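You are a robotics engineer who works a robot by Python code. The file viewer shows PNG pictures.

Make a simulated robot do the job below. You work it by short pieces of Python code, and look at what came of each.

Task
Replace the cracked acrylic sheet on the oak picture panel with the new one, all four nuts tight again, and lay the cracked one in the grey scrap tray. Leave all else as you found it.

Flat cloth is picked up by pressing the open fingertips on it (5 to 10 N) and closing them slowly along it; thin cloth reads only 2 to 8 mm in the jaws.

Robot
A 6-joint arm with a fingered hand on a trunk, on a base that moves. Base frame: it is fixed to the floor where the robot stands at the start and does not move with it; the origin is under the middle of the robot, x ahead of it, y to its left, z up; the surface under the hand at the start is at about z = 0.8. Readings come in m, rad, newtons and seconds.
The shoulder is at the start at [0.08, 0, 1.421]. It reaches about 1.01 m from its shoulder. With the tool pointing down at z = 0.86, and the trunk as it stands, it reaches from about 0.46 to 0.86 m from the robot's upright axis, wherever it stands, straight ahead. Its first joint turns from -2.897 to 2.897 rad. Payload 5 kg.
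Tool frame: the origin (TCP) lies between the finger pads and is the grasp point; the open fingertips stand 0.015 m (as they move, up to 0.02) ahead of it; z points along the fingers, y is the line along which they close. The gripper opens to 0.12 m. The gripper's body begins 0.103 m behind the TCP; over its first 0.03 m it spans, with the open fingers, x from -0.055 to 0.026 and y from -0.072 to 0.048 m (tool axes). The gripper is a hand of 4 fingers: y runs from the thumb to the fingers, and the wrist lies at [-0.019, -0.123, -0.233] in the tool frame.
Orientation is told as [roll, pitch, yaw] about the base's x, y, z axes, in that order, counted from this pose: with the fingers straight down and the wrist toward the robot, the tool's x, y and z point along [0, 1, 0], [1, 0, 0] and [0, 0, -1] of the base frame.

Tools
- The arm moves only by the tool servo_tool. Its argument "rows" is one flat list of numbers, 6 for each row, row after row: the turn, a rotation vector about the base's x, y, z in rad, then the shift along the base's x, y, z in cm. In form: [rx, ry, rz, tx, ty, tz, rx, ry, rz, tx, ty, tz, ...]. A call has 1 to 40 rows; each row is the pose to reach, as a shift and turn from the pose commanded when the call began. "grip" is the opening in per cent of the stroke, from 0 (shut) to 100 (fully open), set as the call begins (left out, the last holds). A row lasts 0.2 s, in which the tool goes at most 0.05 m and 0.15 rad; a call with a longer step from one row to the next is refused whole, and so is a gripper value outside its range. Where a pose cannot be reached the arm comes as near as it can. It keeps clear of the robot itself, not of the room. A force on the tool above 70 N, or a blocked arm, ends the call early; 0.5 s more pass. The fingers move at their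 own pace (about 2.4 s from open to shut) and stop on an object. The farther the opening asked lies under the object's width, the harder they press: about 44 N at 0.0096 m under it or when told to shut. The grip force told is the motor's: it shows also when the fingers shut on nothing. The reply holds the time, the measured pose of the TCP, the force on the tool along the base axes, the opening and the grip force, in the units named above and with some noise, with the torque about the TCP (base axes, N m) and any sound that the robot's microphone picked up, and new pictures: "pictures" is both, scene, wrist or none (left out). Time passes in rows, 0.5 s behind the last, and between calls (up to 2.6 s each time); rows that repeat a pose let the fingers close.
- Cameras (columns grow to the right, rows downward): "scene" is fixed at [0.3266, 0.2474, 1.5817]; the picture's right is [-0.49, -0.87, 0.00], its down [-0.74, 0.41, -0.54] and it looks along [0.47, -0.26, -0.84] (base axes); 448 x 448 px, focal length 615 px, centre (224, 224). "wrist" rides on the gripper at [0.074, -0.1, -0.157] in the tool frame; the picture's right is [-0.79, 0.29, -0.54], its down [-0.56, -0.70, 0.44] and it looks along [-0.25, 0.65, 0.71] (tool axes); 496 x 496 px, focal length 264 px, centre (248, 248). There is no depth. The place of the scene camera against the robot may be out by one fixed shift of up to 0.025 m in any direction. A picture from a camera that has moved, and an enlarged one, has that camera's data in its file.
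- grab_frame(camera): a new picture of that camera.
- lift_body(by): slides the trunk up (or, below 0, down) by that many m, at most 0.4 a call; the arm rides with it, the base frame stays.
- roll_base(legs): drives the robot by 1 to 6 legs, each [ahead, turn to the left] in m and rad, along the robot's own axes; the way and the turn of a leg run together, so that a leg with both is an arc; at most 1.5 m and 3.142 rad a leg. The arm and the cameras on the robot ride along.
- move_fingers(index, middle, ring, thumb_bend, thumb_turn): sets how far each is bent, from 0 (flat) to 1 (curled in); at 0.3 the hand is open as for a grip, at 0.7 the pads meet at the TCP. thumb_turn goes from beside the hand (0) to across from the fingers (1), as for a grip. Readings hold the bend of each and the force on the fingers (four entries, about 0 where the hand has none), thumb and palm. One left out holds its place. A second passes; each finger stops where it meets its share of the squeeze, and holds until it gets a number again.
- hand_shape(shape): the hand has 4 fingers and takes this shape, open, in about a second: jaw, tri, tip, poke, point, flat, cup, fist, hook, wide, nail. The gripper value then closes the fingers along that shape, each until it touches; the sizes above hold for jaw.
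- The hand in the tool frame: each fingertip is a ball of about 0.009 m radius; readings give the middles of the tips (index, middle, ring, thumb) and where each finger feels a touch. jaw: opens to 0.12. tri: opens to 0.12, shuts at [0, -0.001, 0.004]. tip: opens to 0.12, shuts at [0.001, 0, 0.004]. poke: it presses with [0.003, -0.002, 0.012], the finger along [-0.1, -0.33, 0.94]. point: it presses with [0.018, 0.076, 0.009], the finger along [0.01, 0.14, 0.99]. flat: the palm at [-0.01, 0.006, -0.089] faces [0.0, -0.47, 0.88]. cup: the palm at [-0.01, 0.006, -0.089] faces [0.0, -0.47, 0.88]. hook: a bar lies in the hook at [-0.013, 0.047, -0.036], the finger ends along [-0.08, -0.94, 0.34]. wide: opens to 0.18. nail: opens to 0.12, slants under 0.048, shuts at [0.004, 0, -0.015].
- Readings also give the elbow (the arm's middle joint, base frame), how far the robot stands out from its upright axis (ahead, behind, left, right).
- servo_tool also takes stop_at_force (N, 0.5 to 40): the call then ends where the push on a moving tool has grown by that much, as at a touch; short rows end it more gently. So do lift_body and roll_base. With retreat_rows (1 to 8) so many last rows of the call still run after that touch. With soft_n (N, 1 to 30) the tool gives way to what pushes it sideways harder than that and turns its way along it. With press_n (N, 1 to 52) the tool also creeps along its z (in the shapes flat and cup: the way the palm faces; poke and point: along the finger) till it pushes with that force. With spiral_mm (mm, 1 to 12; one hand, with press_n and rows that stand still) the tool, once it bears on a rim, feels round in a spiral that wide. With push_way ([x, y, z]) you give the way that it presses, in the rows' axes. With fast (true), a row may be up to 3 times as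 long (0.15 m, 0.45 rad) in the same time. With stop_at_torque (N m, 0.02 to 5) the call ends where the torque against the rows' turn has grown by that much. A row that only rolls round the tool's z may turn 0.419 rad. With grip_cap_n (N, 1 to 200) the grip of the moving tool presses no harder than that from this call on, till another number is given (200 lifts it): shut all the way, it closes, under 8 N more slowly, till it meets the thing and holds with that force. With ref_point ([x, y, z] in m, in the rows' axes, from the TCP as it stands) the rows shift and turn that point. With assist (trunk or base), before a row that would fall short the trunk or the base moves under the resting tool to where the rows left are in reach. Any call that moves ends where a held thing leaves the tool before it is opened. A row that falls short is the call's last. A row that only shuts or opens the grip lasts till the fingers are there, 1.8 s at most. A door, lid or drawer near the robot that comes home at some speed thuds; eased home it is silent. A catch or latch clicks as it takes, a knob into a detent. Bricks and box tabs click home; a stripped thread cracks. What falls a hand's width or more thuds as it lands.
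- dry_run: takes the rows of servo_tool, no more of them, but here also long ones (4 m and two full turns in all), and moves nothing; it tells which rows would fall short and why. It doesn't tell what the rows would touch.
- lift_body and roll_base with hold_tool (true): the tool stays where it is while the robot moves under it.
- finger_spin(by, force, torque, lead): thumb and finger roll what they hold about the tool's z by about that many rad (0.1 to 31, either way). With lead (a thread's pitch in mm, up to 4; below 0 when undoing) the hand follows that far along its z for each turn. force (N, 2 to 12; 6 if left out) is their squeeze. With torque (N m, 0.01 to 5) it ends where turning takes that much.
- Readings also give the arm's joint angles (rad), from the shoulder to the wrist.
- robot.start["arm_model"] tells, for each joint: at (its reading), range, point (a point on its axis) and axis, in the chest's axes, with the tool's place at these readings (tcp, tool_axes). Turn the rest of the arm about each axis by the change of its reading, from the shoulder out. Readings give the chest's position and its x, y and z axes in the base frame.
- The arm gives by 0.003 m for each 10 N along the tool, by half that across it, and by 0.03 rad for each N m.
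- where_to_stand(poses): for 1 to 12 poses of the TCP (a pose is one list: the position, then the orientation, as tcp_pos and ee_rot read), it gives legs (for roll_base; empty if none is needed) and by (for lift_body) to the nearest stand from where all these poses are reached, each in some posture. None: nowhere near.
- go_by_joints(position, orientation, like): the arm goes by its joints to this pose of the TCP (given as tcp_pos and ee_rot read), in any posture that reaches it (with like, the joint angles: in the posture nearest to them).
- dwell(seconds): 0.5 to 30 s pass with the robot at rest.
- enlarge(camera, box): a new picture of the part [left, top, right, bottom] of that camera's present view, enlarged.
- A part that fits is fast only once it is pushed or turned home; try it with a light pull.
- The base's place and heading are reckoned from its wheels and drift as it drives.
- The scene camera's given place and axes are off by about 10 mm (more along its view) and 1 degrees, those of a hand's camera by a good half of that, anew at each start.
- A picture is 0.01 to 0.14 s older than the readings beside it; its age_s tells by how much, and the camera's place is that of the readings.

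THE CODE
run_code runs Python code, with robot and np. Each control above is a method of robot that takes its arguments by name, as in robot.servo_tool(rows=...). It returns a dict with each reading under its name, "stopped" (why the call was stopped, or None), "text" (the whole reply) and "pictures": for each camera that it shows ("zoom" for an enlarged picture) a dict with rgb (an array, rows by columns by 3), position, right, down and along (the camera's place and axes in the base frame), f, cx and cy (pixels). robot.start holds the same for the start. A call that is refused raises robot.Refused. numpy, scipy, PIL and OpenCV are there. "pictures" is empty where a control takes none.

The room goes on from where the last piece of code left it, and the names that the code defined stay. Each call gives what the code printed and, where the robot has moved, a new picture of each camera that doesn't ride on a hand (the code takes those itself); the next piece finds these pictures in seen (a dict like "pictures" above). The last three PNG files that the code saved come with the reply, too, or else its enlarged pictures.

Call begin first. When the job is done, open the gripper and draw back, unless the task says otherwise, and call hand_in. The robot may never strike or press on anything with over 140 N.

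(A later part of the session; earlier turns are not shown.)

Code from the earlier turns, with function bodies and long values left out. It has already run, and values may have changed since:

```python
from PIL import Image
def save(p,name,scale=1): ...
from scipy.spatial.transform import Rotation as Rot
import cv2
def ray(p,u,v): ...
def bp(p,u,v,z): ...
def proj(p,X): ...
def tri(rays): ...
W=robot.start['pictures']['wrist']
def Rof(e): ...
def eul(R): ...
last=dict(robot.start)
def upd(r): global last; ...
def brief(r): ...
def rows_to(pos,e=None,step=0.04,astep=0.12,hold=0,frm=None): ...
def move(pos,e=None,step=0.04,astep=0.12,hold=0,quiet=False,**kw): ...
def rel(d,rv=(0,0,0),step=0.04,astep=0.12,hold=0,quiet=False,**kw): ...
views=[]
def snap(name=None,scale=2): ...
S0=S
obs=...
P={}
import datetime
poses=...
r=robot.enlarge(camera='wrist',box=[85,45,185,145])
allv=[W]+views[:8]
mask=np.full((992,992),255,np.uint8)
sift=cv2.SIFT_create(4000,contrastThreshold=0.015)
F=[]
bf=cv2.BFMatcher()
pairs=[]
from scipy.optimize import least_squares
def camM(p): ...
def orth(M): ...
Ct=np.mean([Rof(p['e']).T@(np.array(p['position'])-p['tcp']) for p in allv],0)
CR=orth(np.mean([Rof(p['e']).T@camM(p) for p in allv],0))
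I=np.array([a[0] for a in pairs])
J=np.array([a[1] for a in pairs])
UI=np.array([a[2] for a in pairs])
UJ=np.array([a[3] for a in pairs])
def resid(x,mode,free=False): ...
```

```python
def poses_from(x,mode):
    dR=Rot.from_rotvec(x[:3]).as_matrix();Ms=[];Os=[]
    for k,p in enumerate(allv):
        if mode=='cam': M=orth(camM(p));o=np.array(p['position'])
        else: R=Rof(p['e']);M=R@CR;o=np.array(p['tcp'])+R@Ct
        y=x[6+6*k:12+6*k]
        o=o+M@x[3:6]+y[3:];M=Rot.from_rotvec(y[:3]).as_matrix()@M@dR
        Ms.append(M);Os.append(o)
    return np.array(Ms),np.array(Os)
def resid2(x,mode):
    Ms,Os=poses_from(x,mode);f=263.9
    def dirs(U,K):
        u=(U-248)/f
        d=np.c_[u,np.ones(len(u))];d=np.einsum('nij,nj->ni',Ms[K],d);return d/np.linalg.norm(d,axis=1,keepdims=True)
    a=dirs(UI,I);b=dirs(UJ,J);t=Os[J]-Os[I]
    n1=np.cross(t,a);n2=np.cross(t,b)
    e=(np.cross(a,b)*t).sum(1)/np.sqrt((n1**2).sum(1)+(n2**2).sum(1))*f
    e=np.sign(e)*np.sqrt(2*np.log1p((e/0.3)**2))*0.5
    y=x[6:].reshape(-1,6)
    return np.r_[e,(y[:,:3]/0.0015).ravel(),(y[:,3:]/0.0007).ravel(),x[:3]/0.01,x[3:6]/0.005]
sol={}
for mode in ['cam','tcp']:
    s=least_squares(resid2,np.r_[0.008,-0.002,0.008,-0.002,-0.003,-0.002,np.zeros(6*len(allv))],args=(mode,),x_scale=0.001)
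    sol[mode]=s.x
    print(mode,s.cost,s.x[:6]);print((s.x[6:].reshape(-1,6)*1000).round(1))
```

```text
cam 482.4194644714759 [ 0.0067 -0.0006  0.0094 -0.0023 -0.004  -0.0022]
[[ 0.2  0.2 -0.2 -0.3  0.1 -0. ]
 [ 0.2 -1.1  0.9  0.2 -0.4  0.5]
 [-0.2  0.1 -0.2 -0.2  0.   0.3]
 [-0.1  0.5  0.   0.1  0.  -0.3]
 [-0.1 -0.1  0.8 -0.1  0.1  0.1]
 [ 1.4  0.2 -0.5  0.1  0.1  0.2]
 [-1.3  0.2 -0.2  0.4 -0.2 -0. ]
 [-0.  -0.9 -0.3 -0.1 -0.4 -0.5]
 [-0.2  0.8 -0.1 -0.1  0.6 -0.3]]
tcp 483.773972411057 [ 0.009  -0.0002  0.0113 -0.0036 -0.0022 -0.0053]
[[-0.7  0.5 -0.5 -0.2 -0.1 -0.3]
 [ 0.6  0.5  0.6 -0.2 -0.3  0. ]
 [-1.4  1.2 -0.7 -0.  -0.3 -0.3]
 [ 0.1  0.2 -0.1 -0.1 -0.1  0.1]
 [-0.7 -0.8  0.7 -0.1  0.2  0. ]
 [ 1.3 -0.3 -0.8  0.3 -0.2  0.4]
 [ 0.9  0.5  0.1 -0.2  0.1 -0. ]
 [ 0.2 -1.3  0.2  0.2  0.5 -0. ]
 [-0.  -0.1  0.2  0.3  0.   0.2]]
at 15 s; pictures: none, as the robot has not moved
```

```python
HE=sol['cam'][:6].copy()
def fix(p):
    q=dict(p);M=orth(camM(p));o=np.array(p['position'])+M@HE[3:6];M=M@Rot.from_rotvec(HE[:3]).as_matrix()
    q.update(position=o,right=M[:,0],down=M[:,1],along=M[:,2]);return q
V={'W':fix(W)}
for i,p in enumerate(views):V[i]=fix(p)
obs['nNR'][7]=(371,646);obs['nFR'][7]=(351,474);obs['nNR'][6]=(400,597);obs['nFR'][6]=(372,355)
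obs['hFL'].update({6:(424,376),7:(409,513)});obs['hFR'].update({6:(542,424),7:(538,568)});obs['hNL'].update({6:(446,660),7:(436,752)})
obs['cFL'].update({6:(404,347),7:(390,491)});obs['cNL'].update({6:(427,694),7:(408,785)});obs['cNR'].update({7:(639,813)})
obs['tabNR'][7]=(815,886)
obs['oNR']={1:(263,635),6:(417,630),7:(395,694)}
for n,o in obs.items():
    X,res=tri([ray(V[k],u/2,v/2) for k,(u,v) in o.items()]);P[n]=X
d=(P['nFL']+P['nFR']-P['nNL']-P['nNR']);d2=(P['nFL']+P['nNL']-P['nFR']-P['nNR'])
print(np.degrees(np.arctan2(d[1],d[0])),np.degrees(np.arctan2(d2[1],d2[0]))-90,np.linalg.norm(d)/2,np.linalg.norm(d2)/2)
TH=np.radians(22.4)
def T(X): return Rot.from_euler('z',-TH).apply(X)
def B(X): return Rot.from_euler('z',TH).apply(X)
for n,o in obs.items():
    X,res=tri([ray(V[k],u/2,v/2) for k,(u,v) in o.items()])
    print(n,X,T(X),np.round(res,4))
print('edge',[T(bp(V[7],u/2,v/2,0.8)) for u,v in [(0,865),(815,886)]],[T(bp(V['W'],u/2,v/2,0.8)) for u,v in [(218,928),(953,903),(330,450)]])
print('tray',[T(bp(V[2],u/2,v/2,0.822)) for u,v in [(437,288),(398,490),(585,362)]])
print('rest',[T(bp(V[2],u/2,v/2,0.825)) for u,v in [(139,382),(160,389),(7,611),(42,616),(287,437),(305,442),(217,652),(244,656)]])
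Z=fix(r['pictures']['zoom'])
```

```text
22.4967774212848 22.157083333352773 0.15862474877344054 0.21875559987751705
nFL [0.654  0.276  0.8563] [0.7099 0.006  0.8563] [0.0006 0.0006]
nFR [0.7361 0.0736 0.8577] [ 0.7086 -0.2124  0.8577] [0.0019 0.001  0.0004 0.0013]
nNR [0.59   0.0127 0.8577] [ 0.5503 -0.2131  0.8577] [0.0005 0.0014 0.0007 0.0013 0.0009]
nNL [0.507  0.2155 0.8563] [0.5509 0.006  0.8563] [0.0009 0.0009]
hFL [0.7783 0.0122 0.8316] [ 0.7242 -0.2853  0.8316] [0.0009 0.0003 0.0003 0.0002 0.0004]
hFR [ 0.8269 -0.1397  0.8321] [ 0.7112 -0.4443  0.8321] [0.0009 0.0004 0.0007 0.0012]
hNL [ 0.5687 -0.0537  0.8333] [ 0.5054 -0.2664  0.8333] [0.0009 0.0003 0.0006 0.0008]
hNR [ 0.617  -0.2065  0.8308] [ 0.4917 -0.426   0.8308] [0.0007 0.0012 0.0005]
cFL [0.7897 0.0358 0.8319] [ 0.7438 -0.2678  0.8319] [0.0023 0.0002 0.0008 0.0009 0.0011]
cFR [ 0.8482 -0.1535  0.8333] [ 0.7257 -0.4651  0.8333] [0.0006 0.0006]
cNL [ 0.5446 -0.0421  0.8317] [ 0.4875 -0.2465  0.8317] [0.0004 0.0002 0.0003 0.0005]
cNR [ 0.6049 -0.2311  0.8316] [ 0.4712 -0.4442  0.8316] [0.0002 0.0007 0.0004 0.0007]
oFL [0.664  0.3    0.8459] [0.7283 0.0244 0.8459] [0.0011 0.0011]
oNL [0.4808 0.2255 0.8438] [0.5305 0.0253 0.8438] [0.0001 0.0001]
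oFR [0.7636 0.0619 0.8457] [ 0.7296 -0.2338  0.8457] [0.0008 0.0008]
tabNR [ 0.664  -0.5215  0.8015] [ 0.4152 -0.7352  0.8015] [0.0002 0.0017 0.0019 0.0004 0.0007]
trayFL [ 1.1015 -0.1324  0.8284] [ 0.9679 -0.5421  0.8284] [0.0002 0.0002]
boardTL [0.9144 0.3496 1.0586] [ 0.9786 -0.0253  1.0586] [0.0004 0.0004]
boardTR [ 1.065  -0.0319  1.0633] [ 0.9725 -0.4353  1.0633] [0.0006 0.0011 0.0008]
boardBR [ 0.9362 -0.0927  0.7998] [ 0.8302 -0.4424  0.7998] [0.0007 0.0007]
boardBL [0.7585 0.2884 0.8048] [ 0.8111 -0.0223  0.8048] [0.0017 0.0012 0.0005]
oNR [ 0.5792 -0.015   0.8458] [ 0.5298 -0.2346  0.8458] [0.001  0.0016 0.0011]
edge [array([ 0.47  , -0.0863,  0.8   ]), array([ 0.4149, -0.7374,  0.8   ])] [array([0.4867, 0.0898, 0.8   ]), array([ 0.4148, -0.7391,  0.8   ]), array([0.8048, 0.0684, 0.8   ])]
tray [array([ 0.9775, -0.5453,  0.822 ]), array([ 0.6746, -0.5123,  0.822 ]), array([ 0.9749, -0.7856,  0.822 ])]
rest [array([ 0.7041, -0.3018,  0.825 ]), array([ 0.7036, -0.3156,  0.825 ]), array([ 0.5259, -0.2861,  0.825 ]), array([ 0.5253, -0.3018,  0.825 ]), array([ 0.6942, -0.4103,  0.825 ]), array([ 0.6945, -0.425 ,  0.825 ]), array([ 0.515 , -0.3953,  0.825 ]), array([ 0.5142, -0.4117,  0.825 ])]
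at 15 s; pictures: none, as the robot has not moved
```

```python
TH=np.radians(17.45)
r=move([0.60,0.08,1.02],[0,0,0],hold=1)
r=upd(robot.hand_shape(shape='jaw'))
FK={}
for b in [0.0,0.1,0.2,0.3,0.4,0.5,0.6,0.7,0.8,0.9,1.0]:
    r=upd(robot.move_fingers(index=b,middle=b,ring=b,thumb_bend=0.0,thumb_turn=1.0))
    if b==0: r=upd(robot.dwell(seconds=1))
    FK[('f',b)]=np.array(r['fingertips']);print(b,r['bend'],r['fingertips'])
r=upd(robot.move_fingers(index=0,middle=0,ring=0));r=upd(robot.dwell(seconds=2))
for b in [0.1,0.2,0.3,0.4,0.5,0.6,0.7,0.8,0.9,1.0]:
    r=upd(robot.move_fingers(thumb_bend=b))
    FK[('t',b)]=np.array(r['fingertips']);print(b,r['bend'],r['fingertips'][3])
print(r['text'])
```

```text
{'t': 16.6, 'stopped': None, 'tcp_pos': [0.5989, 0.0779, 1.0191], 'ee_rot': [0.0, -0.001, -0.006], 'ft_force': [-0.4, 0.5, 0.6], 'wrist_torque': [0.0, 0.0, 0.0], 'width': 0.1162, 'grip_force': 0.0}
0.0 [0.0, 0.0, 0.0, 0.06, 0.94] [[0.015, 0.1127, -0.0266], [-0.0139, 0.127, -0.024], [-0.0423, 0.1177, -0.0293], [0.003, -0.0913, -0.0069]]
0.1 [0.09, 0.1, 0.1, 0.06, 0.94] [[0.0134, 0.1021, -0.0163], [-0.0133, 0.1103, -0.0092], [-0.0403, 0.1031, -0.0161], [0.003, -0.0913, -0.0069]]
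0.2 [0.19, 0.2, 0.2, 0.05, 0.94] [[0.0095, 0.0865, -0.0041], [-0.0143, 0.0901, 0.0014], [-0.0382, 0.0864, -0.0053], [0.003, -0.0913, -0.0069]]
0.3 [0.3, 0.3, 0.3, 0.05, 0.95] [[0.0086, 0.0681, 0.0035], [-0.0149, 0.0686, 0.0048], [-0.0365, 0.0697, -0.0005], [0.003, -0.0913, -0.0069]]
0.4 [0.4, 0.4, 0.4, 0.05, 0.95] [[0.0084, 0.0541, 0.0053], [-0.0141, 0.0543, 0.0054], [-0.0358, 0.0557, -0.0004], [0.0029, -0.0922, -0.0066]]
0.5 [0.5, 0.5, 0.5, 0.05, 0.95] [[0.0074, 0.0387, 0.0051], [-0.0132, 0.0388, 0.0048], [-0.0354, 0.0393, 0.0002], [0.0029, -0.0922, -0.0066]]
0.6 [0.6, 0.6, 0.6, 0.05, 0.95] [[0.0076, 0.0232, 0.0046], [-0.014, 0.0242, 0.0049], [-0.0344, 0.0246, -0.0003], [0.0029, -0.0922, -0.0066]]
0.7 [0.69, 0.7, 0.7, 0.05, 0.95] [[0.0079, 0.0084, 0.0055], [-0.0143, 0.0089, 0.0044], [-0.0356, 0.0104, 0.0002], [0.0029, -0.0922, -0.0066]]
0.8 [0.79, 0.8, 0.8, 0.05, 0.95] [[0.0068, -0.0118, -0.0126], [-0.0127, -0.0111, -0.019], [-0.0326, -0.0126, -0.0234], [0.0029, -0.0922, -0.0066]]
0.9 [0.88, 0.9, 0.9, 0.05, 0.94] [[0.0056, -0.0188, -0.0413], [-0.0114, -0.0154, -0.0464], [-0.0316, -0.0201, -0.0517], [0.0029, -0.0922, -0.0066]]
1.0 [0.99, 1.0, 1.0, 0.0, 1.0] [[0.0072, -0.0094, -0.0661], [-0.0115, -0.0089, -0.068], [-0.0325, -0.0118, -0.0751], [0.0033, -0.0944, -0.0088]]
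0.1 [0.01, 0.0, 0.01, 0.19, 0.95] [0.0015, -0.0864, -0.0044]
0.2 [0.01, 0.0, 0.0, 0.27, 0.99] [0.0012, -0.0796, -0.0017]
0.3 [0.01, 0.0, 0.0, 0.31, 0.99] [-0.0011, -0.0699, 0.0023]
0.4 [0.01, 0.0, 0.0, 0.32, 1.0] [-0.001, -0.0612, 0.004]
0.5 [0.01, 0.0, 0.0, 0.32, 1.0] [-0.002, -0.0538, 0.005]
0.6 [0.01, 0.0, 0.0, 0.32, 1.0] [-0.0021, -0.0389, 0.0065]
0.7 [0.01, 0.0, 0.0, 0.32, 1.0] [-0.0006, -0.017, 0.0055]
0.8 [0.01, 0.0, 0.0, 0.8, 0.88] [0.0015, 0.0007, 0.0009]
0.9 [0.01, 0.0, 0.0, 1.0, 0.66] [0.0198, 0.0289, -0.0213]
1.0 [0.01, 0.0, 0.0, 1.0, 0.16] [0.0378, 0.0424, -0.0457]
t: 44.5
tcp_pos: [0.5985, 0.0778, 1.0194]
ee_rot: [0.002, -0.003, -0.006]
ft_force: [-0.2, 0.7, -0.3]
mean force: [0.08, -0.17, 0.29]
wrist_torque: [0.01, -0.02, 0.02]
width: 0.0616
grip_force: 0.0
shape: fingers
bend: [0.01, 0.0, 0.0, 1.0, 0.16]
finger forces: [0.0, 0.0, 0.0, 0.0, 0.0, 0.0]
fingertips: [[0.0154, 0.115, -0.0288], [-0.0143, 0.1265, -0.0229], [-0.0419, 0.1153, -0.0289], [0.0378, 0.0424, -0.0457]]
joint angles: [-0.148, 0.243, 0.0, 2.135, -0.093, -1.733, 0.108]
elbow: [0.2124, 0.019, 1.0369]
trunk travel left (down, up): [-0.7, 0.14]
robot x, y, heading: [-0.0015, 0.0027, -0.001]
stands out: [0.738, 0.296, 0.338, 0.338]
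chest position: [0.0009, 0.0005, 1.4214]
chest axes: [[1.0, 0.0, 0.0], [0.0, 1.0, 0.0], [0.0, 0.0, 1.0]]
at 44 s; pictures: scene
```

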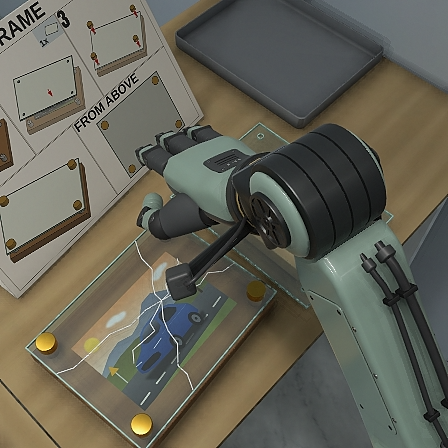

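```python
r=upd(robot.hand_shape(shape='jaw'))
AM=robot.start['arm_model']
Q0=np.array(AM['at']);RNG=np.array(AM['range']);PT=np.array(AM['point']);AX=np.array(AM['axis']);ACT=[0,1,3,4,5,6]
def fk(q,full=False):
    R=np.eye(3);t=np.zeros(3);pts=[]
    for i in range(7):
        pts.append(R@PT[i]+t)
        if i==2: continue
        Ri=Rot.from_rotvec(AX[i]/np.linalg.norm(AX[i])*(q[i]-Q0[i])).as_matrix()
        t=t+R@(PT[i]-Ri@PT[i]);R=R@Ri
    p=R@np.array(AM['tcp'])+t;Rt=R@orth(np.array(AM['tool_axes']).T)
    return (p,Rt,np.array(pts)) if full else (p,Rt)
p,Rt=fk(last['joint angles']);print(p+last['chest position'],eul(Rt),last['tcp_pos'],last['ee_rot'])
def ik(pos,R,q0=None,chest=None,head=None):
    q0=np.array(last['joint angles'] if q0 is None else q0,float)
    chest=np.array(last['chest position'] if chest is None else chest)
    C=np.array(last['chest axes']).T if head is None else Rot.from_euler('z',head).as_matrix()
    pl=C.T@(np.array(pos)-chest);Rl=C.T@R
    def f(y):
        q=np.zeros(7);q[ACT]=y;p,Rt=fk(q)
        return np.r_[p-pl,0.2*Rot.from_matrix(Rt@Rl.T).as_rotvec()]
    s=least_squares(f,np.clip(q0[ACT],RNG[ACT,0]+1e-3,RNG[ACT,1]-1e-3),bounds=(RNG[ACT,0],RNG[ACT,1]))
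    q=np.zeros(7);q[ACT]=s.x
    return q,np.linalg.norm(s.fun)
x=-np.array(S0['along']);z=-np.array(S0['right']);y=np.cross(z,x)
Rs=orth(np.array([x,y,z]).T);es=eul(Rs);print(es)
for p in ([0.62,0.12,1.14],[0.66,0.10,1.12]):
    print(ik(p,Rs));print(robot.dry_run(rows=rows_to(p,es))['text'])
```

```text
[0.5991 0.0782 1.022 ] [ 0.0012 -0.0043 -0.0054] [0.5985, 0.0777, 1.0194] [0.002, -0.003, -0.006]
[ 1.5708 -0.5664 -0.5067]
(array([ 0.1125, -0.0761,  0.    ,  1.8923,  1.7969, -0.5903, -0.5182]), np.float64(2.6402052011372493e-14))
every row is in reach
fingertips at the last pose, as now bent (base frame): [[0.669, 0.102, 1.184], [0.681, 0.095, 1.166], [0.689, 0.085, 1.148], [0.572, 0.152, 1.106]]
(array([ 0.152 ,  0.022 ,  0.    ,  1.7274,  1.8814, -0.6454, -0.6116]), np.float64(1.0357404193341513e-13))
every row is in reach
fingertips at the last pose, as now bent (base frame): [[0.709, 0.082, 1.164], [0.721, 0.075, 1.146], [0.729, 0.065, 1.128], [0.612, 0.132, 1.086]]
at 45 s; pictures: scene
```

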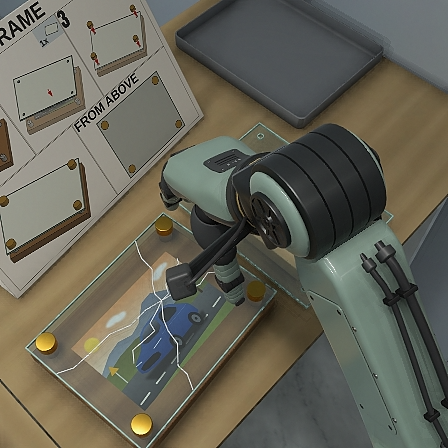

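```python
sobs={'nFL':(45.5,342),'nFR':(164,224),'nNR':(256,290),'nNL':(141.5,423.5),'hFL':(189,196.5),'hFR':(260.5,135.5),'hNL':(305,288.5),'hNR':(374.3,216),'cFL':(170,197),'cFR':(260,122.5),'cNL':(306.5,307),'cNR':(393.5,215.5),'boardBR':(203,117),'boardBL':(17,297),'oFL':(26,348),'oFR':(164,212),'oNR':(277,291)}
def fixS(p,x=None):
    x=SE if x is None else x
    q=dict(p);M=orth(camM(p));o=np.array(p['position'])+M@x[3:6];M=M@Rot.from_rotvec(x[:3]).as_matrix()
    q.update(position=o,right=M[:,0],down=M[:,1],along=M[:,2]);return q
s=least_squares(lambda x:np.r_[np.concatenate([proj(fixS(S0,x),P[n])-np.array(u) for n,u in sobs.items()]),x[:3]/0.03,x[3:]/0.03],np.zeros(6),loss='soft_l1')
SE=s.x;print(SE,s.fun.round(1),fixS(S0)['position'])
r=move([0.62,0.10,1.13],[0,0,0])
r=move([0.64,0.13,1.14],es,hold=2)
from PIL import ImageDraw
def profile(name,xpl=0.008):
    Sx=fixS(S0);R=Rof(last['ee_rot']);t=np.array(last['tcp_pos'])
    c=proj(Sx,t+R@np.array([0,0,-0.06]));h=130
    l=int(np.clip(c[0]-h,0,448-2*h));tp=int(np.clip(c[1]-h,0,448-2*h))
    z=fixS(robot.enlarge(camera='scene',box=[l,tp,l+2*h,tp+2*h])['pictures']['zoom'])
    im=Image.fromarray(np.asarray(z['rgb']).astype(np.uint8)).resize((896,896),Image.LANCZOS);d=ImageDraw.Draw(im)
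    for yy in np.arange(-0.1,0.101,0.02):
        for zz in np.arange(-0.16,0.021,0.02):
            u=proj(z,t+R@np.array([xpl,yy,zz]))*2
            d.ellipse([u[0]-1.5,u[1]-1.5,u[0]+1.5,u[1]+1.5],fill='red' if abs(yy)<1e-6 or abs(zz)<1e-6 else 'yellow')
    for f in last['fingertips']:
        u=proj(z,t+R@np.array(f))*2;d.ellipse([u[0]-3,u[1]-3,u[0]+3,u[1]+3],outline='cyan')
    im.save(name);print(last['fingertips'],last['bend'])
r=upd(robot.dwell(seconds=0.5))
profile('a.png')
r=rel([0,0,0],hold=10,grip=4)
profile('b.png')
r=upd(robot.hand_shape(shape='nail'));r=rel([0,0,0],hold=10,grip=20)
profile('c.png')
```

```text
[-0.0018  0.0155 -0.0024  0.0238  0.0122 -0.0019] [-0.2  0.1 -0.7  1.  -0.4 -0.8 -0.3  0.5  0.2 -0.3 -0.2  0.3  0.  -0.3  0.1  0.8  1.4 -0.1  0.8  0.6  1.1 -0.1 -0.3  0.3 -1.5 -2.1  1.2  0.3  0.  -0.5 -1.3
 -0.2  0.3 -0.5 -0.1  0.5 -0.1  0.8  0.4 -0.1] [0.3052 0.2321 1.5768]
{'t': 46.7, 'stopped': None, 'tcp_pos': [0.6215, 0.1016, 1.1333], 'ee_rot': [0.004, 0.006, 0.003], 'ft_force': [0.2, -1.2, 1.3], 'wrist_torque': [0.0, -0.03, 0.01], 'width': 0.1189, 'grip_force': 0.0}
{'t': 50.1, 'stopped': None, 'tcp_pos': [0.6411, 0.1299, 1.1371], 'ee_rot': [1.567, -0.569, -0.512], 'ft_force': [-0.2, 0.4, -0.6], 'wrist_torque': [0.03, 0.0, 0.0], 'width': 0.1189, 'grip_force': 0.1}
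[[0.0075, 0.0673, 0.0034], [-0.0149, 0.069, 0.0052], [-0.0366, 0.0691, -0.0003], [-0.0003, -0.07, 0.0016]] [0.31, 0.3, 0.3, 0.3, 0.97]
{'t': 55.0, 'stopped': None, 'tcp_pos': [0.641, 0.1301, 1.1372], 'ee_rot': [1.567, -0.569, -0.508], 'ft_force': [-0.1, -0.5, 0.0], 'wrist_torque': [-0.03, 0.0, -0.01], 'width': 0.005, 'grip_force': 0.0}
[[0.0081, 0.0109, 0.0047], [-0.0137, 0.0113, 0.0055], [-0.0339, 0.0121, 0.0012], [0.0004, -0.0123, 0.0035]] [0.69, 0.68, 0.68, 0.68, 1.0]
{'t': 60.1, 'stopped': None, 'tcp_pos': [0.641, 0.1301, 1.1371], 'ee_rot': [1.567, -0.569, -0.508], 'ft_force': [0.6, -0.2, -0.8], 'wrist_torque': [-0.02, -0.01, -0.02], 'width': 0.0238, 'grip_force': 0.0}
[[0.0046, 0.0207, -0.0148], [-0.0115, -0.0044, -0.0558], [-0.0332, -0.0079, -0.0643], [0.0029, -0.0225, -0.016]] [0.72, 0.93, 0.95, 0.48, 1.0]
at 60 s; pictures: scene, a.png, b.png, c.png
```

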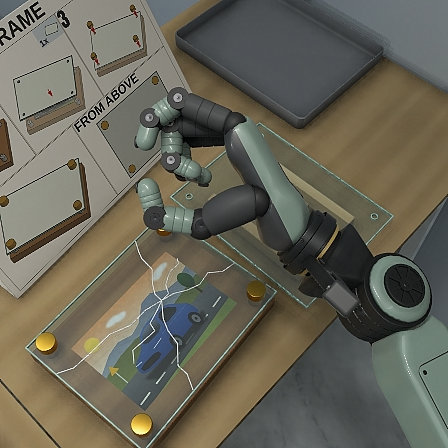

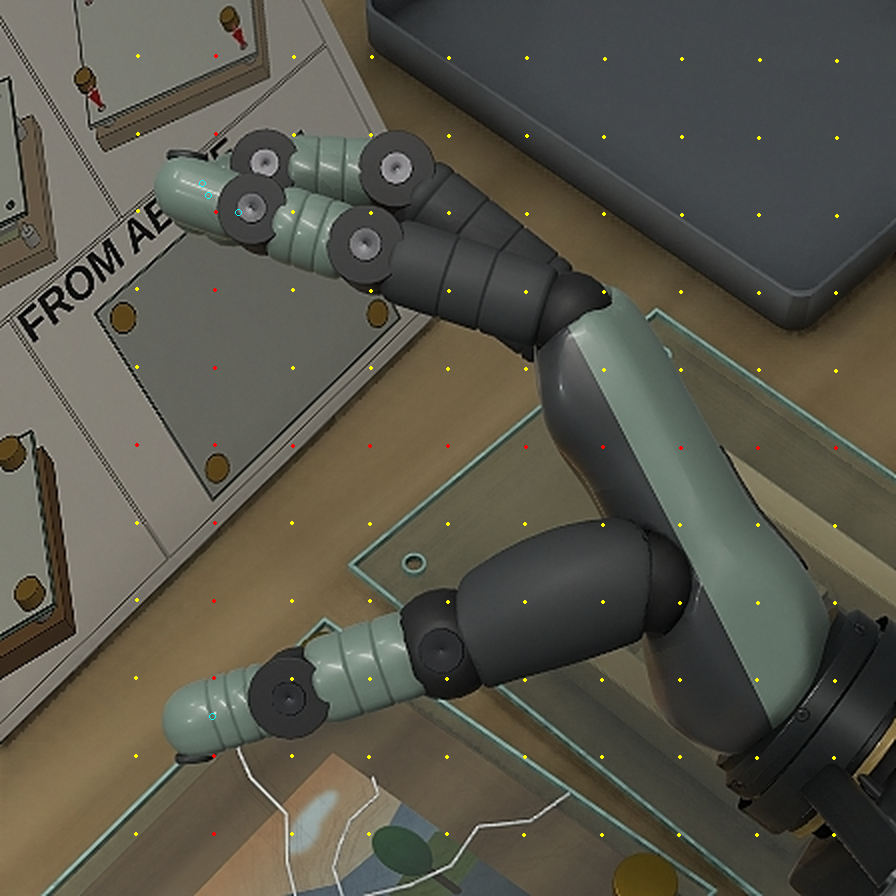

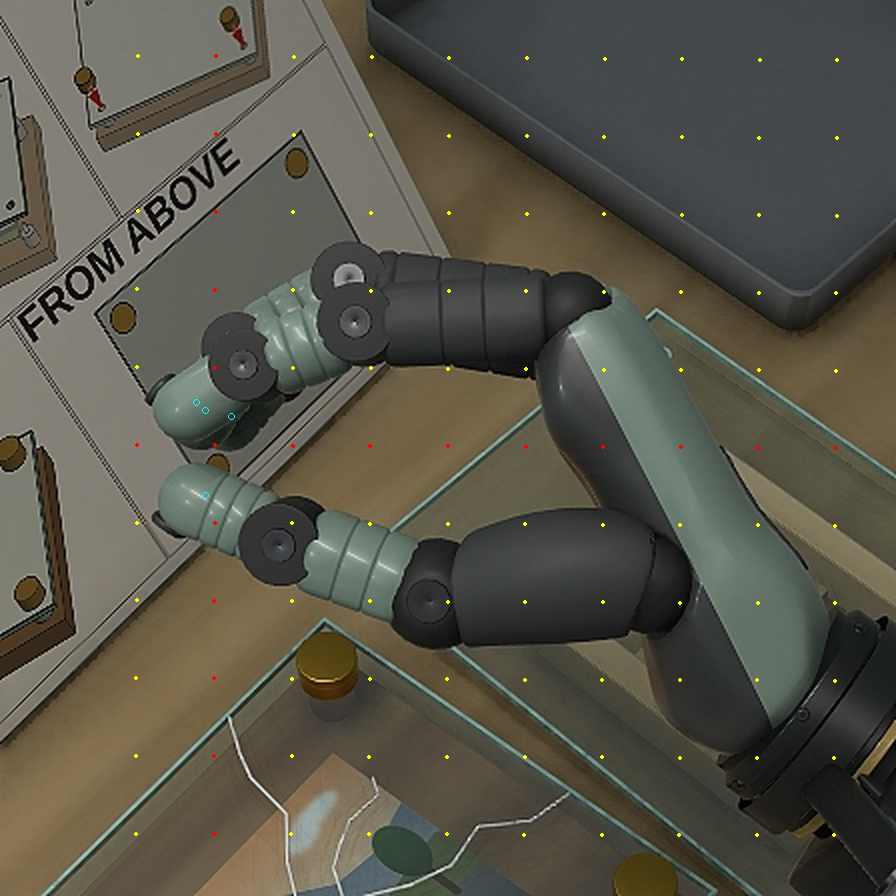

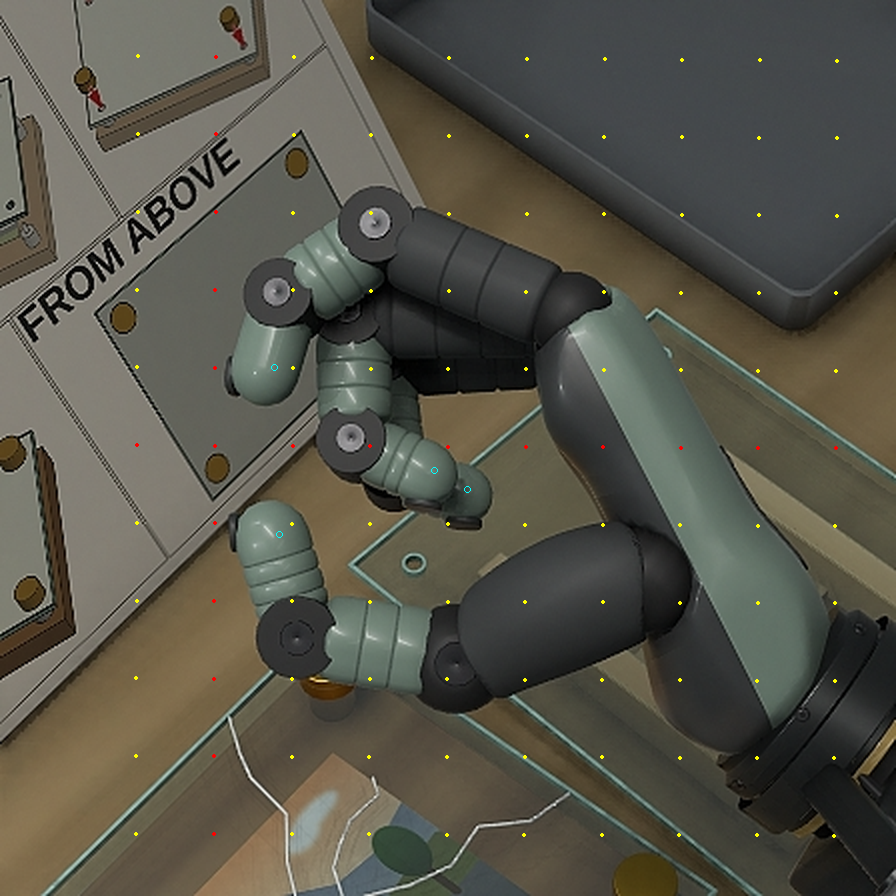

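```python
r=upd(robot.hand_shape(shape='tip'))
r=move([0.62,0.10,1.13],[0,0,0],grip=35)
r=upd(robot.lift_body(by=0.05));brief(r)
print({k:v for k,v in robot.grab_frame(camera='scene')['pictures']['scene'].items() if k!='rgb'})
def goto(pos,e,tol=0.0006,n=3,**kw):
    r=move(pos,e,hold=1,quiet=True,**kw)
    for i in range(n):
        if r['stopped']: break
        err=np.linalg.norm(np.array(pos)-last['tcp_pos']);ae=np.linalg.norm(Rot.from_matrix(Rof(e)@Rof(last['ee_rot']).T).as_rotvec())
        if err<tol and ae<0.005: break
        r=move(pos,e,hold=1,quiet=True,**kw)
    brief(r);return r
zs=[]
def zoom(X,half=42,name=None,cam='wrist',scale=2):
    p=robot.grab_frame(camera=cam)['pictures'][cam];fx=fix if cam=='wrist' else fixS
    c=proj(fx(p),X);N=p['rgb'].shape[0]
    l=int(np.clip(c[0]-half,0,N-2*half));t=int(np.clip(c[1]-half,0,N-2*half))
    z=fx(robot.enlarge(camera=cam,box=[l,t,l+2*half,t+2*half])['pictures']['zoom']);z['tcp']=last['tcp_pos'];z['e']=last['ee_rot']
    zs.append(z);print('zoom',len(zs)-1)
    if name: save(z,name,scale)
    return z
r=goto([P['nNR'][0],P['nNR'][1],0.90],[0,0,0]);print(r['text'])
snap('a.png')
z=zoom(P['nNR'],name='b.png')
```

```text
{'t': 64.7, 'stopped': None, 'tcp_pos': [0.6183, 0.1006, 1.1309], 'ee_rot': [0.0, -0.003, 0.0], 'ft_force': [-0.5, 0.4, -0.4], 'wrist_torque': [0.02, 0.01, 0.0], 'width': 0.0428, 'grip_force': 0.0}
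{'t': 66.0, 'stopped': None, 'tcp_pos': [0.6183, 0.1011, 1.1798], 'ee_rot': [0.0, -0.005, 0.002], 'ft_force': [1.5, 0.3, -0.7], 'wrist_torque': [0.0, 0.02, 0.04], 'width': 0.0428, 'grip_force': 0.0}
{'position': array([0.3266, 0.2474, 1.5817]), 'right': array([-0.4853, -0.8744,  0.    ]), 'down': array([-0.7378,  0.4095, -0.5366]), 'along': array([ 0.4692, -0.2604, -0.8438]), 'f': 615.4, 'cx': 224.0, 'cy': 224.0, 'age_s': 0.107}
{'t': 69.8, 'stopped': None, 'tcp_pos': [0.5899, 0.0136, 0.9015], 'ee_rot': [0.0, 0.0, 0.0], 'ft_force': [0.4, 0.3, 0.6], 'wrist_torque': [0.02, -0.01, 0.01], 'width': 0.0428, 'grip_force': 0.0}
t: 69.8
tcp_pos: [0.5899, 0.0136, 0.9015]
ee_rot: [0.0, 0.0, 0.0]
ft_force: [0.4, 0.3, 0.6]
wrist_torque: [0.02, -0.01, 0.01]
width: 0.0428
grip_force: 0.0
shape: tip
bend: [0.55, 0.93, 0.95, 0.56, 1.0]
finger forces: [0.0, 0.0, 0.0, 0.0, 0.0, 0.0]
fingertips: [[0.0009, 0.0297, 0.0049], [-0.0113, -0.0041, -0.055], [-0.0333, -0.0081, -0.0656], [-0.0002, -0.0315, 0.0042]]
joint angles: [0.016, 0.035, 0.0, 1.855, 0.01, -1.246, -0.016]
elbow: [0.1312, -0.0031, 1.0639]
joints allow a turn about the tool's z of: [1.745, -2.094]
trunk travel left (down, up): [-0.75, 0.09]
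robot x, y, heading: [-0.0015, 0.0027, -0.001]
stands out: [0.651, 0.296, 0.338, 0.338]
chest position: [-0.0001, -0.0, 1.4701]
chest axes: [[1.0, 0.0, 0.0], [0.0, 1.0, -0.0001], [0.0, 0.0001, 1.0]]
view 9
zoom 0
at 70 s; pictures: scene, a.png, b.png
```

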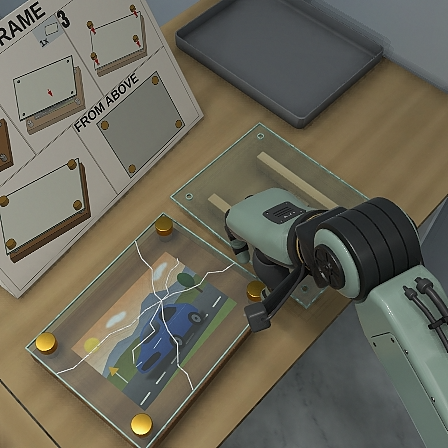

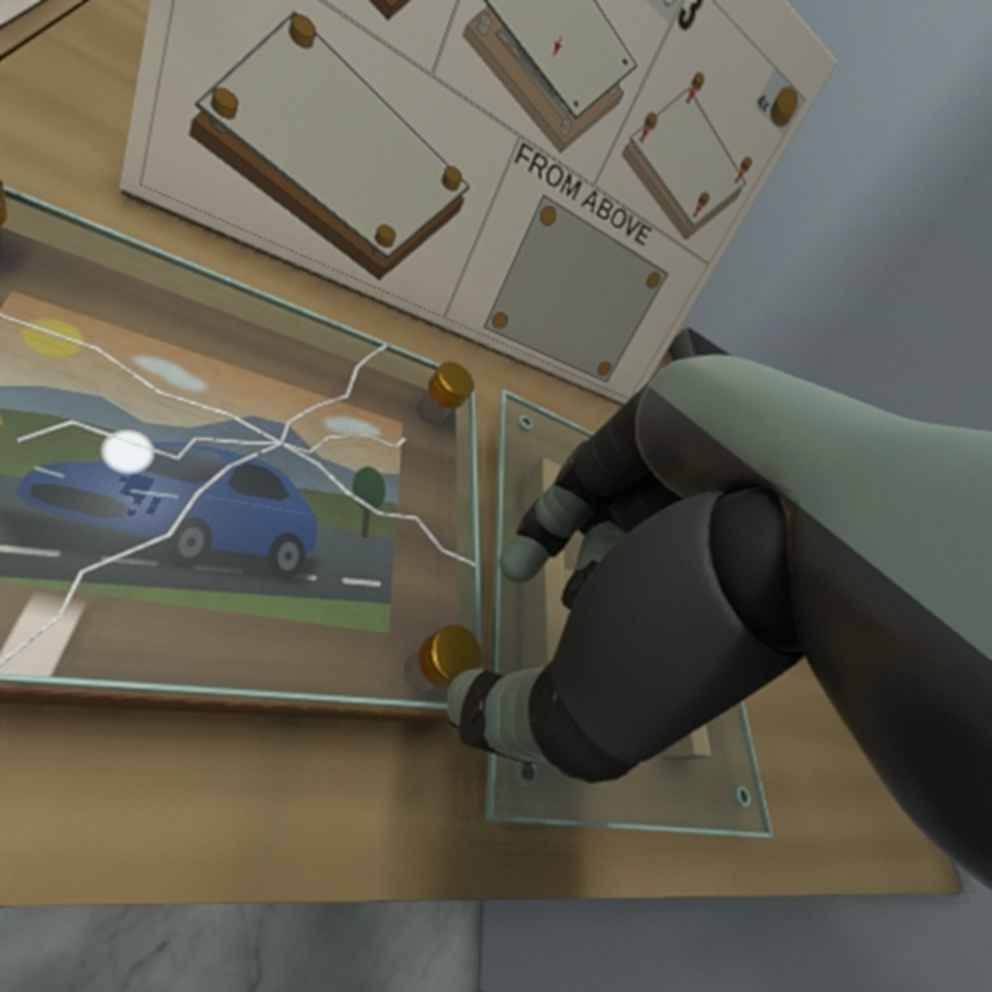

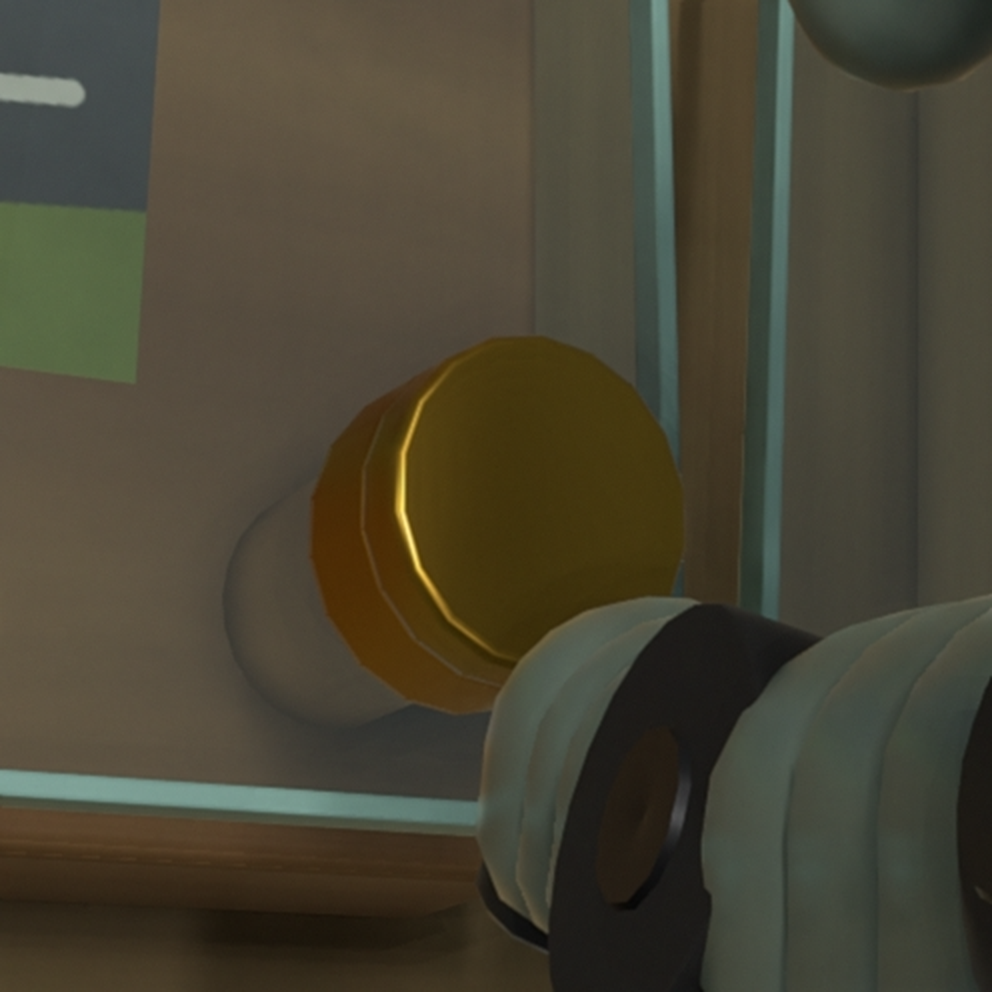

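```python
def projN(p,X):
    X=np.asarray(X)-np.array(p['position']);zz=X@np.array(p['along'])
    return np.c_[p['cx']+p['f']*(X@np.array(p['right']))/zz,p['cy']+p['f']*(X@np.array(p['down']))/zz]
ANG=np.linspace(0,2*np.pi,96,endpoint=False);DIRS=np.c_[np.cos(ANG),np.sin(ANG)]
def cyl_pts(c,rad,h,ax=None,n=96):
    a=np.linspace(0,2*np.pi,n,endpoint=False)
    ring=np.c_[rad*np.cos(a),rad*np.sin(a),np.zeros(n)]
    pts=np.r_[ring,ring-[0,0,h]]
    if ax is not None: pts=pts@np.array(ax).T
    return pts+np.array(c)
def sd(z,pts3,q):
    hh=(projN(z,pts3)@DIRS.T).max(0)
    return (q@DIRS.T-hh).max(1)
def brass(z,X=None):
    im=cv2.GaussianBlur(np.asarray(z['rgb']).astype(np.float32),(0,0),1.0)
    R,G,Bc=im[...,0],im[...,1],im[...,2]
    m=((Bc<0.27*R)&(R>35)&(G>0.42*R))|((R>190)&(R-Bc>70))
    m=cv2.morphologyEx(m.astype(np.uint8),cv2.MORPH_OPEN,np.ones((3,3),np.uint8))
    m=cv2.morphologyEx(m,cv2.MORPH_CLOSE,np.ones((7,7),np.uint8))
    cs,_=cv2.findContours(m,cv2.RETR_EXTERNAL,cv2.CHAIN_APPROX_NONE)
    cs=[c for c in cs if cv2.contourArea(c)>800]
    c0=proj(z,X) if X is not None else np.array([248,248])
    c=max(cs,key=lambda c:cv2.pointPolygonTest(c,(float(c0[0]),float(c0[1])),True))
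    return c[:,0,:].astype(float)+0.5
def overlay(z,pts_list,name,q=None,scale=2):
    im=Image.fromarray(np.asarray(z['rgb']).astype(np.uint8));im=im.resize((im.width*scale,im.height*scale),Image.LANCZOS);d=ImageDraw.Draw(im)
    if q is not None:
        for u in q[::3]*scale: d.point(tuple(u),fill='cyan')
    for pts in pts_list:
        for u in projN(z,np.atleast_2d(pts))*scale: d.ellipse([u[0]-1,u[1]-1,u[0]+1,u[1]+1],fill='red')
    if name: im.save(name)
    return im
def montage(ims,name,w=496,cols=2):
    rows=(len(ims)+cols-1)//cols
    M=Image.new('RGB',(w*cols,w*rows))
    for i,im in enumerate(ims): M.paste(im.resize((w,w),Image.LANCZOS),((i%cols)*w,(i//cols)*w))
    M.save(name)
c=P['nNR']
zz=[zs[0]]
for d in ([-0.05,0.0,0.89],[-0.02,-0.08,0.89],[0.06,-0.10,0.90],[-0.06,-0.14,0.92]):
    goto([c[0]+d[0],c[1]+d[1],d[2]],[0,0,0],n=0);upd(robot.dwell(seconds=0.5));zz.append(zoom(c))
qs=[brass(z,c) for z in zz]
s=least_squares(lambda x:np.concatenate([sd(z,cyl_pts(x[:3],x[3],x[4]),q) for z,q in zip(zz,qs)]),np.r_[c,0.011,0.012],loss='cauchy',f_scale=2,x_scale=0.001)
print(s.x,np.median(abs(s.fun)))
for z,q in zip(zz,qs):
    s1=least_squares(lambda x:sd(z,cyl_pts([x[0],x[1],s.x[2]],s.x[3],s.x[4]),q),s.x[:2],loss='cauchy',f_scale=2,x_scale=0.001);print(s1.x,np.median(abs(s1.fun)))
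montage([overlay(z,[cyl_pts(s.x[:3],s.x[3],s.x[4],n=40)],None,q) for z,q in list(zip(zz,qs))[1:]],'a.png')
```

```text
{'t': 70.8, 'stopped': None, 'tcp_pos': [0.5411, 0.0117, 0.889], 'ee_rot': [0.002, 0.0, 0.0], 'ft_force': [0.3, 0.2, -0.7], 'wrist_torque': [0.0, 0.07, 0.01], 'width': 0.0428, 'grip_force': 0.0}
zoom 1
{'t': 72.6, 'stopped': None, 'tcp_pos': [0.5693, -0.0669, 0.8887], 'ee_rot': [0.002, 0.0, 0.0], 'ft_force': [0.3, 0.6, 0.1], 'wrist_torque': [0.0, -0.01, -0.01], 'width': 0.0428, 'grip_force': 0.0}
zoom 2
{'t': 74.3, 'stopped': None, 'tcp_pos': [0.6503, -0.0873, 0.9014], 'ee_rot': [0.002, 0.0, 0.0], 'ft_force': [0.0, -0.2, -0.7], 'wrist_torque': [0.0, 0.02, -0.08], 'width': 0.0428, 'grip_force': 0.0}
zoom 3
{'t': 76.3, 'stopped': None, 'tcp_pos': [0.5303, -0.1273, 0.9216], 'ee_rot': [-0.006, 0.002, -0.001], 'ft_force': [0.0, 0.3, 0.1], 'wrist_torque': [0.02, 0.0, 0.0], 'width': 0.0428, 'grip_force': 0.0}
zoom 4
[0.5917 0.0111 0.8559 0.0117 0.0113] 4.398071051559199
[0.5912 0.0104] 4.621288824064642
[0.5919 0.0115] 3.390378801080999
[0.5945 0.0115] 2.833241847765777
[0.5917 0.0109] 2.4653033561532993
[0.5913 0.0113] 2.335742401814855
at 77 s; pictures: scene, a.png
```

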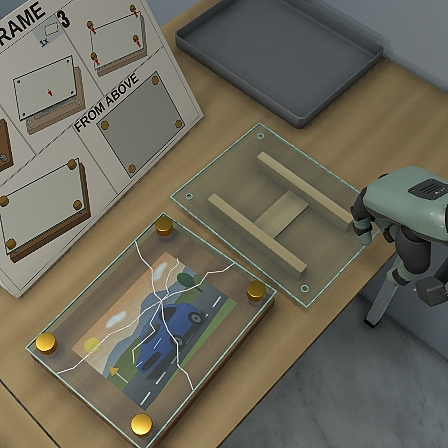

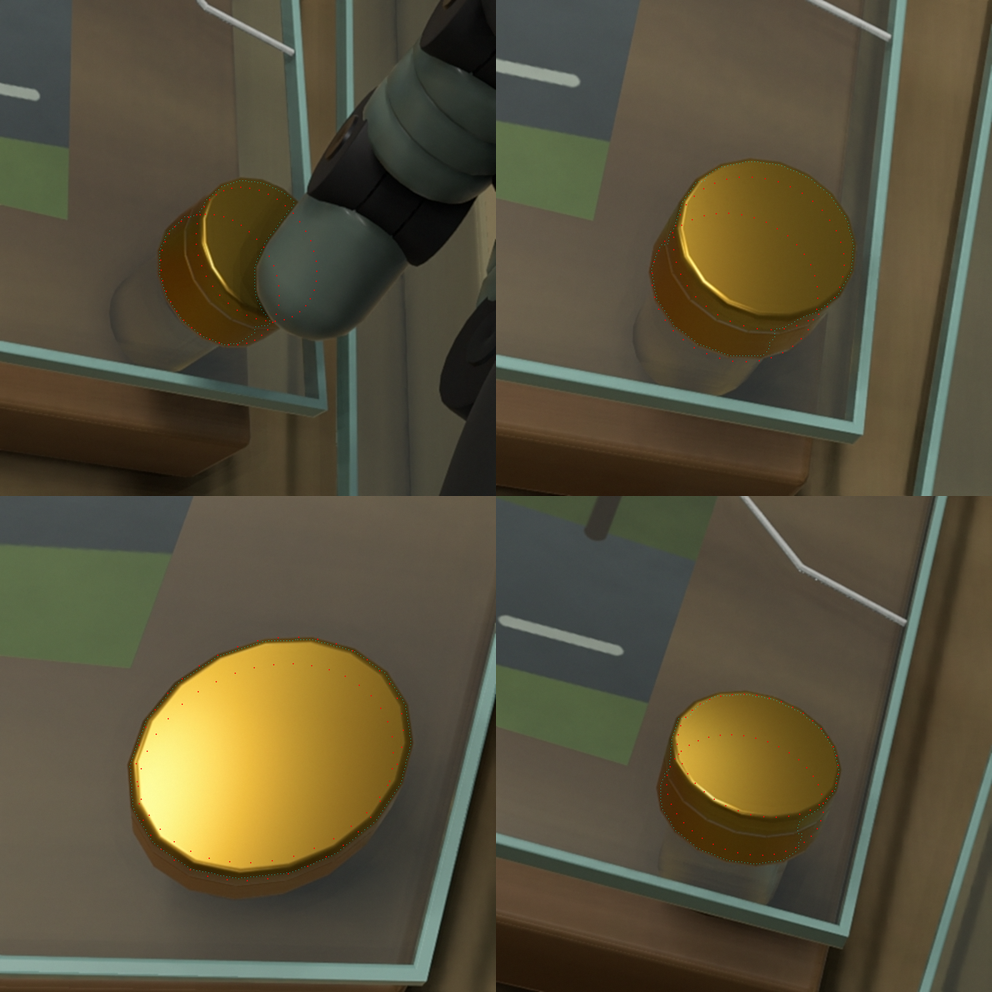

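```python
def brass(z,X=None,th=0.37):
    im=cv2.GaussianBlur(np.asarray(z['rgb']).astype(np.float32),(0,0),1.0)
    R,G,Bc=im[...,0],im[...,1],im[...,2]
    m=((Bc<th*R)&(R>30)&(G>0.42*R))|((R>190)&(R-Bc>70))
    m=cv2.morphologyEx(m.astype(np.uint8),cv2.MORPH_OPEN,np.ones((3,3),np.uint8))
    m=cv2.morphologyEx(m,cv2.MORPH_CLOSE,np.ones((7,7),np.uint8))
    cs,_=cv2.findContours(m,cv2.RETR_EXTERNAL,cv2.CHAIN_APPROX_NONE)
    cs=[c for c in cs if cv2.contourArea(c)>800]
    c0=proj(z,X) if X is not None else np.array([248,248])
    c=max(cs,key=lambda c:cv2.pointPolygonTest(c,(float(c0[0]),float(c0[1])),True))
    return c[:,0,:].astype(float)+0.5
qs=[brass(z,c) for z in zz]
s=least_squares(lambda x:np.concatenate([sd(z,cyl_pts(x[:3],x[3],x[4]),q) for z,q in zip(zz,qs)]),np.r_[c,0.012,0.013],loss='cauchy',f_scale=2,x_scale=0.001)
print(s.x,np.median(abs(s.fun)))
for z,q in zip(zz,qs):
    s1=least_squares(lambda x:sd(z,cyl_pts([x[0],x[1],s.x[2]],x[2],x[3]),q),s.x[[0,1,3,4]],loss='cauchy',f_scale=2,x_scale=0.001);print(s1.x,np.median(abs(s1.fun)))
montage([overlay(z,[cyl_pts(s.x[:3],s.x[3],s.x[4],n=40)],None,q) for z,q in list(zip(zz,qs))[1:]],'a.png')
# corner points from the montage (496 px tiles)
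def tr(l): return tri([ray(z,u,v) for z,(u,v) in l])
print('sheet corner top',tr([(zs[1],(327,409)),(zs[2],(864-496,435)),(zs[3],(427,980-496)),(zs[4],(850-496,936-496))]))
print('sheet corner bottom',tr([(zs[1],(319,416)),(zs[2],(859-496,443)),(zs[4],(846-496,947-496))]))
print('panel corner top',tr([(zs[1],(250,443)),(zs[2],(808-496,484))]))
print('picture corner',tr([(zs[0],(135/2,383/2)),(zs[1],(67,219)),(zs[2],(593-496,220)),(zs[3],(131,668-496)),(zs[4],(628-496,766-496))]))
```

```text
[0.5908 0.0105 0.8585 0.012  0.0135] 4.02999085636759
[0.591  0.0103 0.0119 0.0141] 0.5871462467320328
[0.5915 0.0116 0.0118 0.0137] 0.677434424959813
[0.5927 0.0115 0.012  0.0137] 0.4921761232934472
[0.5906 0.0103 0.0122 0.0015] 0.561069056144305
[0.5896 0.0107 0.0119 0.0134] 0.41403473937612034
sheet corner top (array([ 0.5805, -0.0154,  0.8446]), [0.0005546588833306097, 0.0012352935075503099, 0.0007936280115294077, 0.001028841078366895])
sheet corner bottom (array([ 0.5812, -0.0157,  0.8407]), [0.00032750823584828205, 0.0011272020286349142, 0.0013994028217865315])
panel corner top (array([ 0.5826, -0.0147,  0.8202]), [0.00018334412644465745, 0.00018334412644466003])
picture corner (array([0.5991, 0.0337, 0.823 ]), [0.0005690337698390458, 0.0008446361728110969, 0.0014823055092201642, 0.0007134865561303908, 0.0012197943622458119])
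at 77 s; pictures: a.png
```

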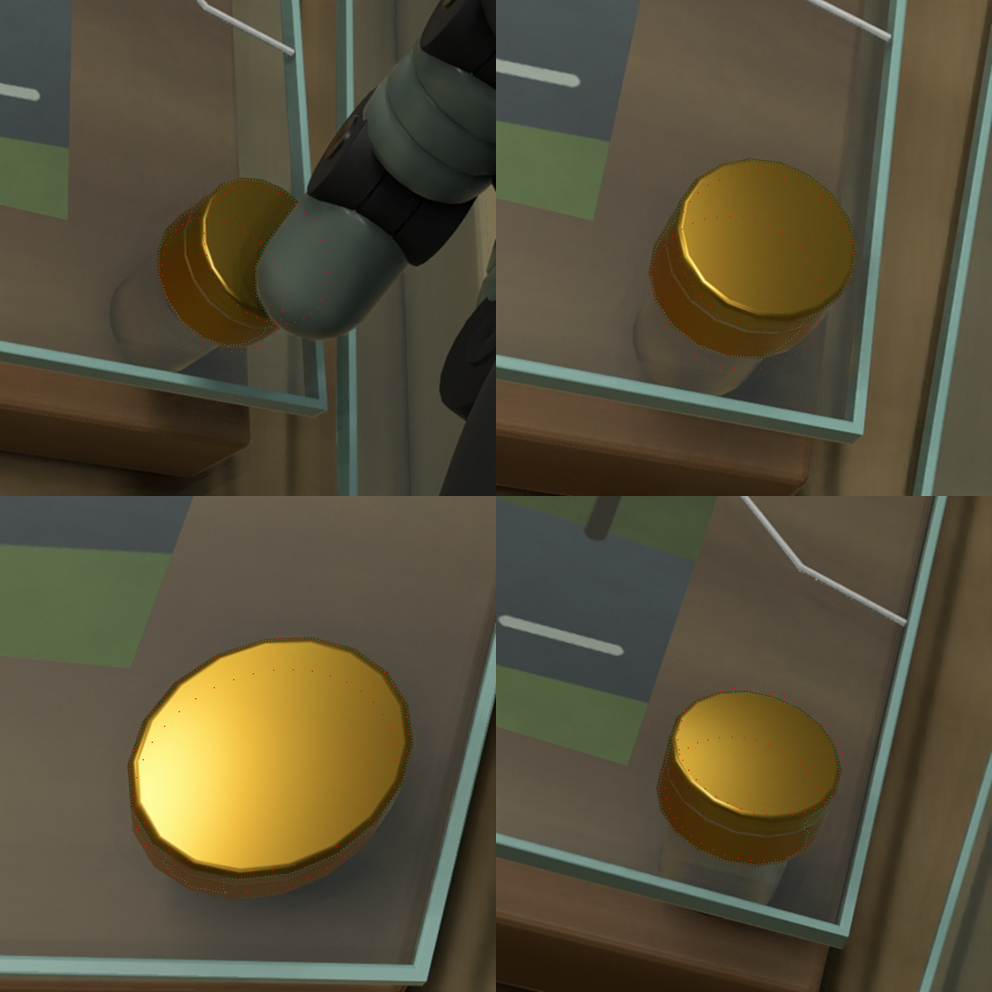

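```python
xt=sol['tcp'][:6]
CT_R=CR@Rot.from_rotvec(xt[:3]).as_matrix();CT_t=Ct+CR@xt[3:6]
CT2_R=CR@Rot.from_rotvec(HE[:3]).as_matrix();CT2_t=Ct+CR@HE[3:6]
print(CT_t,CT2_t)
def toolcam(z,Rm=None,t=None):
    Rm=CT_R if Rm is None else Rm;t=CT_t if t is None else t
    q=dict(z);q.update(position=t,right=Rm[:,0],down=Rm[:,1],along=Rm[:,2]);return q
def ball(cam,c,rad=0.009,n=48):
    c=np.array(c);d=c-cam['position'];d/=np.linalg.norm(d);a=np.cross(d,[1,0,0]);a/=np.linalg.norm(a);b=np.cross(d,a)
    t=np.linspace(0,2*np.pi,n,endpoint=False);return c+rad*(np.outer(np.cos(t),a)+np.outer(np.sin(t),b))
goto([c[0],c[1],0.93],[0,0,0],n=0)
ims=[];tipz=[]
for g in [35,60,100,20]:
    rel([0,0,0],hold=9,grip=g,quiet=True)
    ft=np.mean([robot.dwell(seconds=0.5)['fingertips'] for i in range(4)],0);print(g,ft[[0,3]],last['width'])
    R=Rof(last['ee_rot']);z=zoom(np.array(last['tcp_pos'])+R@(ft[0]*0.7 if g<50 else ft[0]));z['ft']=ft;tipz.append(z)
    cam=toolcam(z);ims.append(overlay(cam,[ball(cam,ft[0]),ball(cam,ft[3])],None))
    d=ImageDraw.Draw(ims[-1]);cam=toolcam(z,CT2_R,CT2_t)
    for u in projN(cam,np.r_[ball(cam,ft[0]),ball(cam,ft[3])])*2: d.ellipse([u[0]-2,u[1]-2,u[0]+2,u[1]+2],fill='yellow')
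montage(ims,'a.png',w=700)
```

```text
[ 0.0789 -0.1019 -0.161 ] [ 0.078  -0.0982 -0.1603]
{'t': 78.1, 'stopped': None, 'tcp_pos': [0.59, 0.0134, 0.9303], 'ee_rot': [-0.002, 0.004, -0.003], 'ft_force': [-0.1, -0.4, 0.4], 'wrist_torque': [0.01, -0.02, -0.02], 'width': 0.0428, 'grip_force': 0.0}
35 [[ 0.0009  0.0297  0.0049]
 [-0.0002 -0.0315  0.0042]] 0.0428
zoom 5
60 [[-0.0001  0.0448  0.0053]
 [ 0.     -0.0452  0.0048]] 0.0704
zoom 6
100 [[-0.0002  0.0676  0.0045]
 [ 0.0001 -0.0683  0.0015]] 0.1175
zoom 7
20 [[ 0.0022  0.0206  0.0052]
 [-0.0005 -0.0219  0.0041]] 0.0212
zoom 8
at 98 s; pictures: scene, a.png
```

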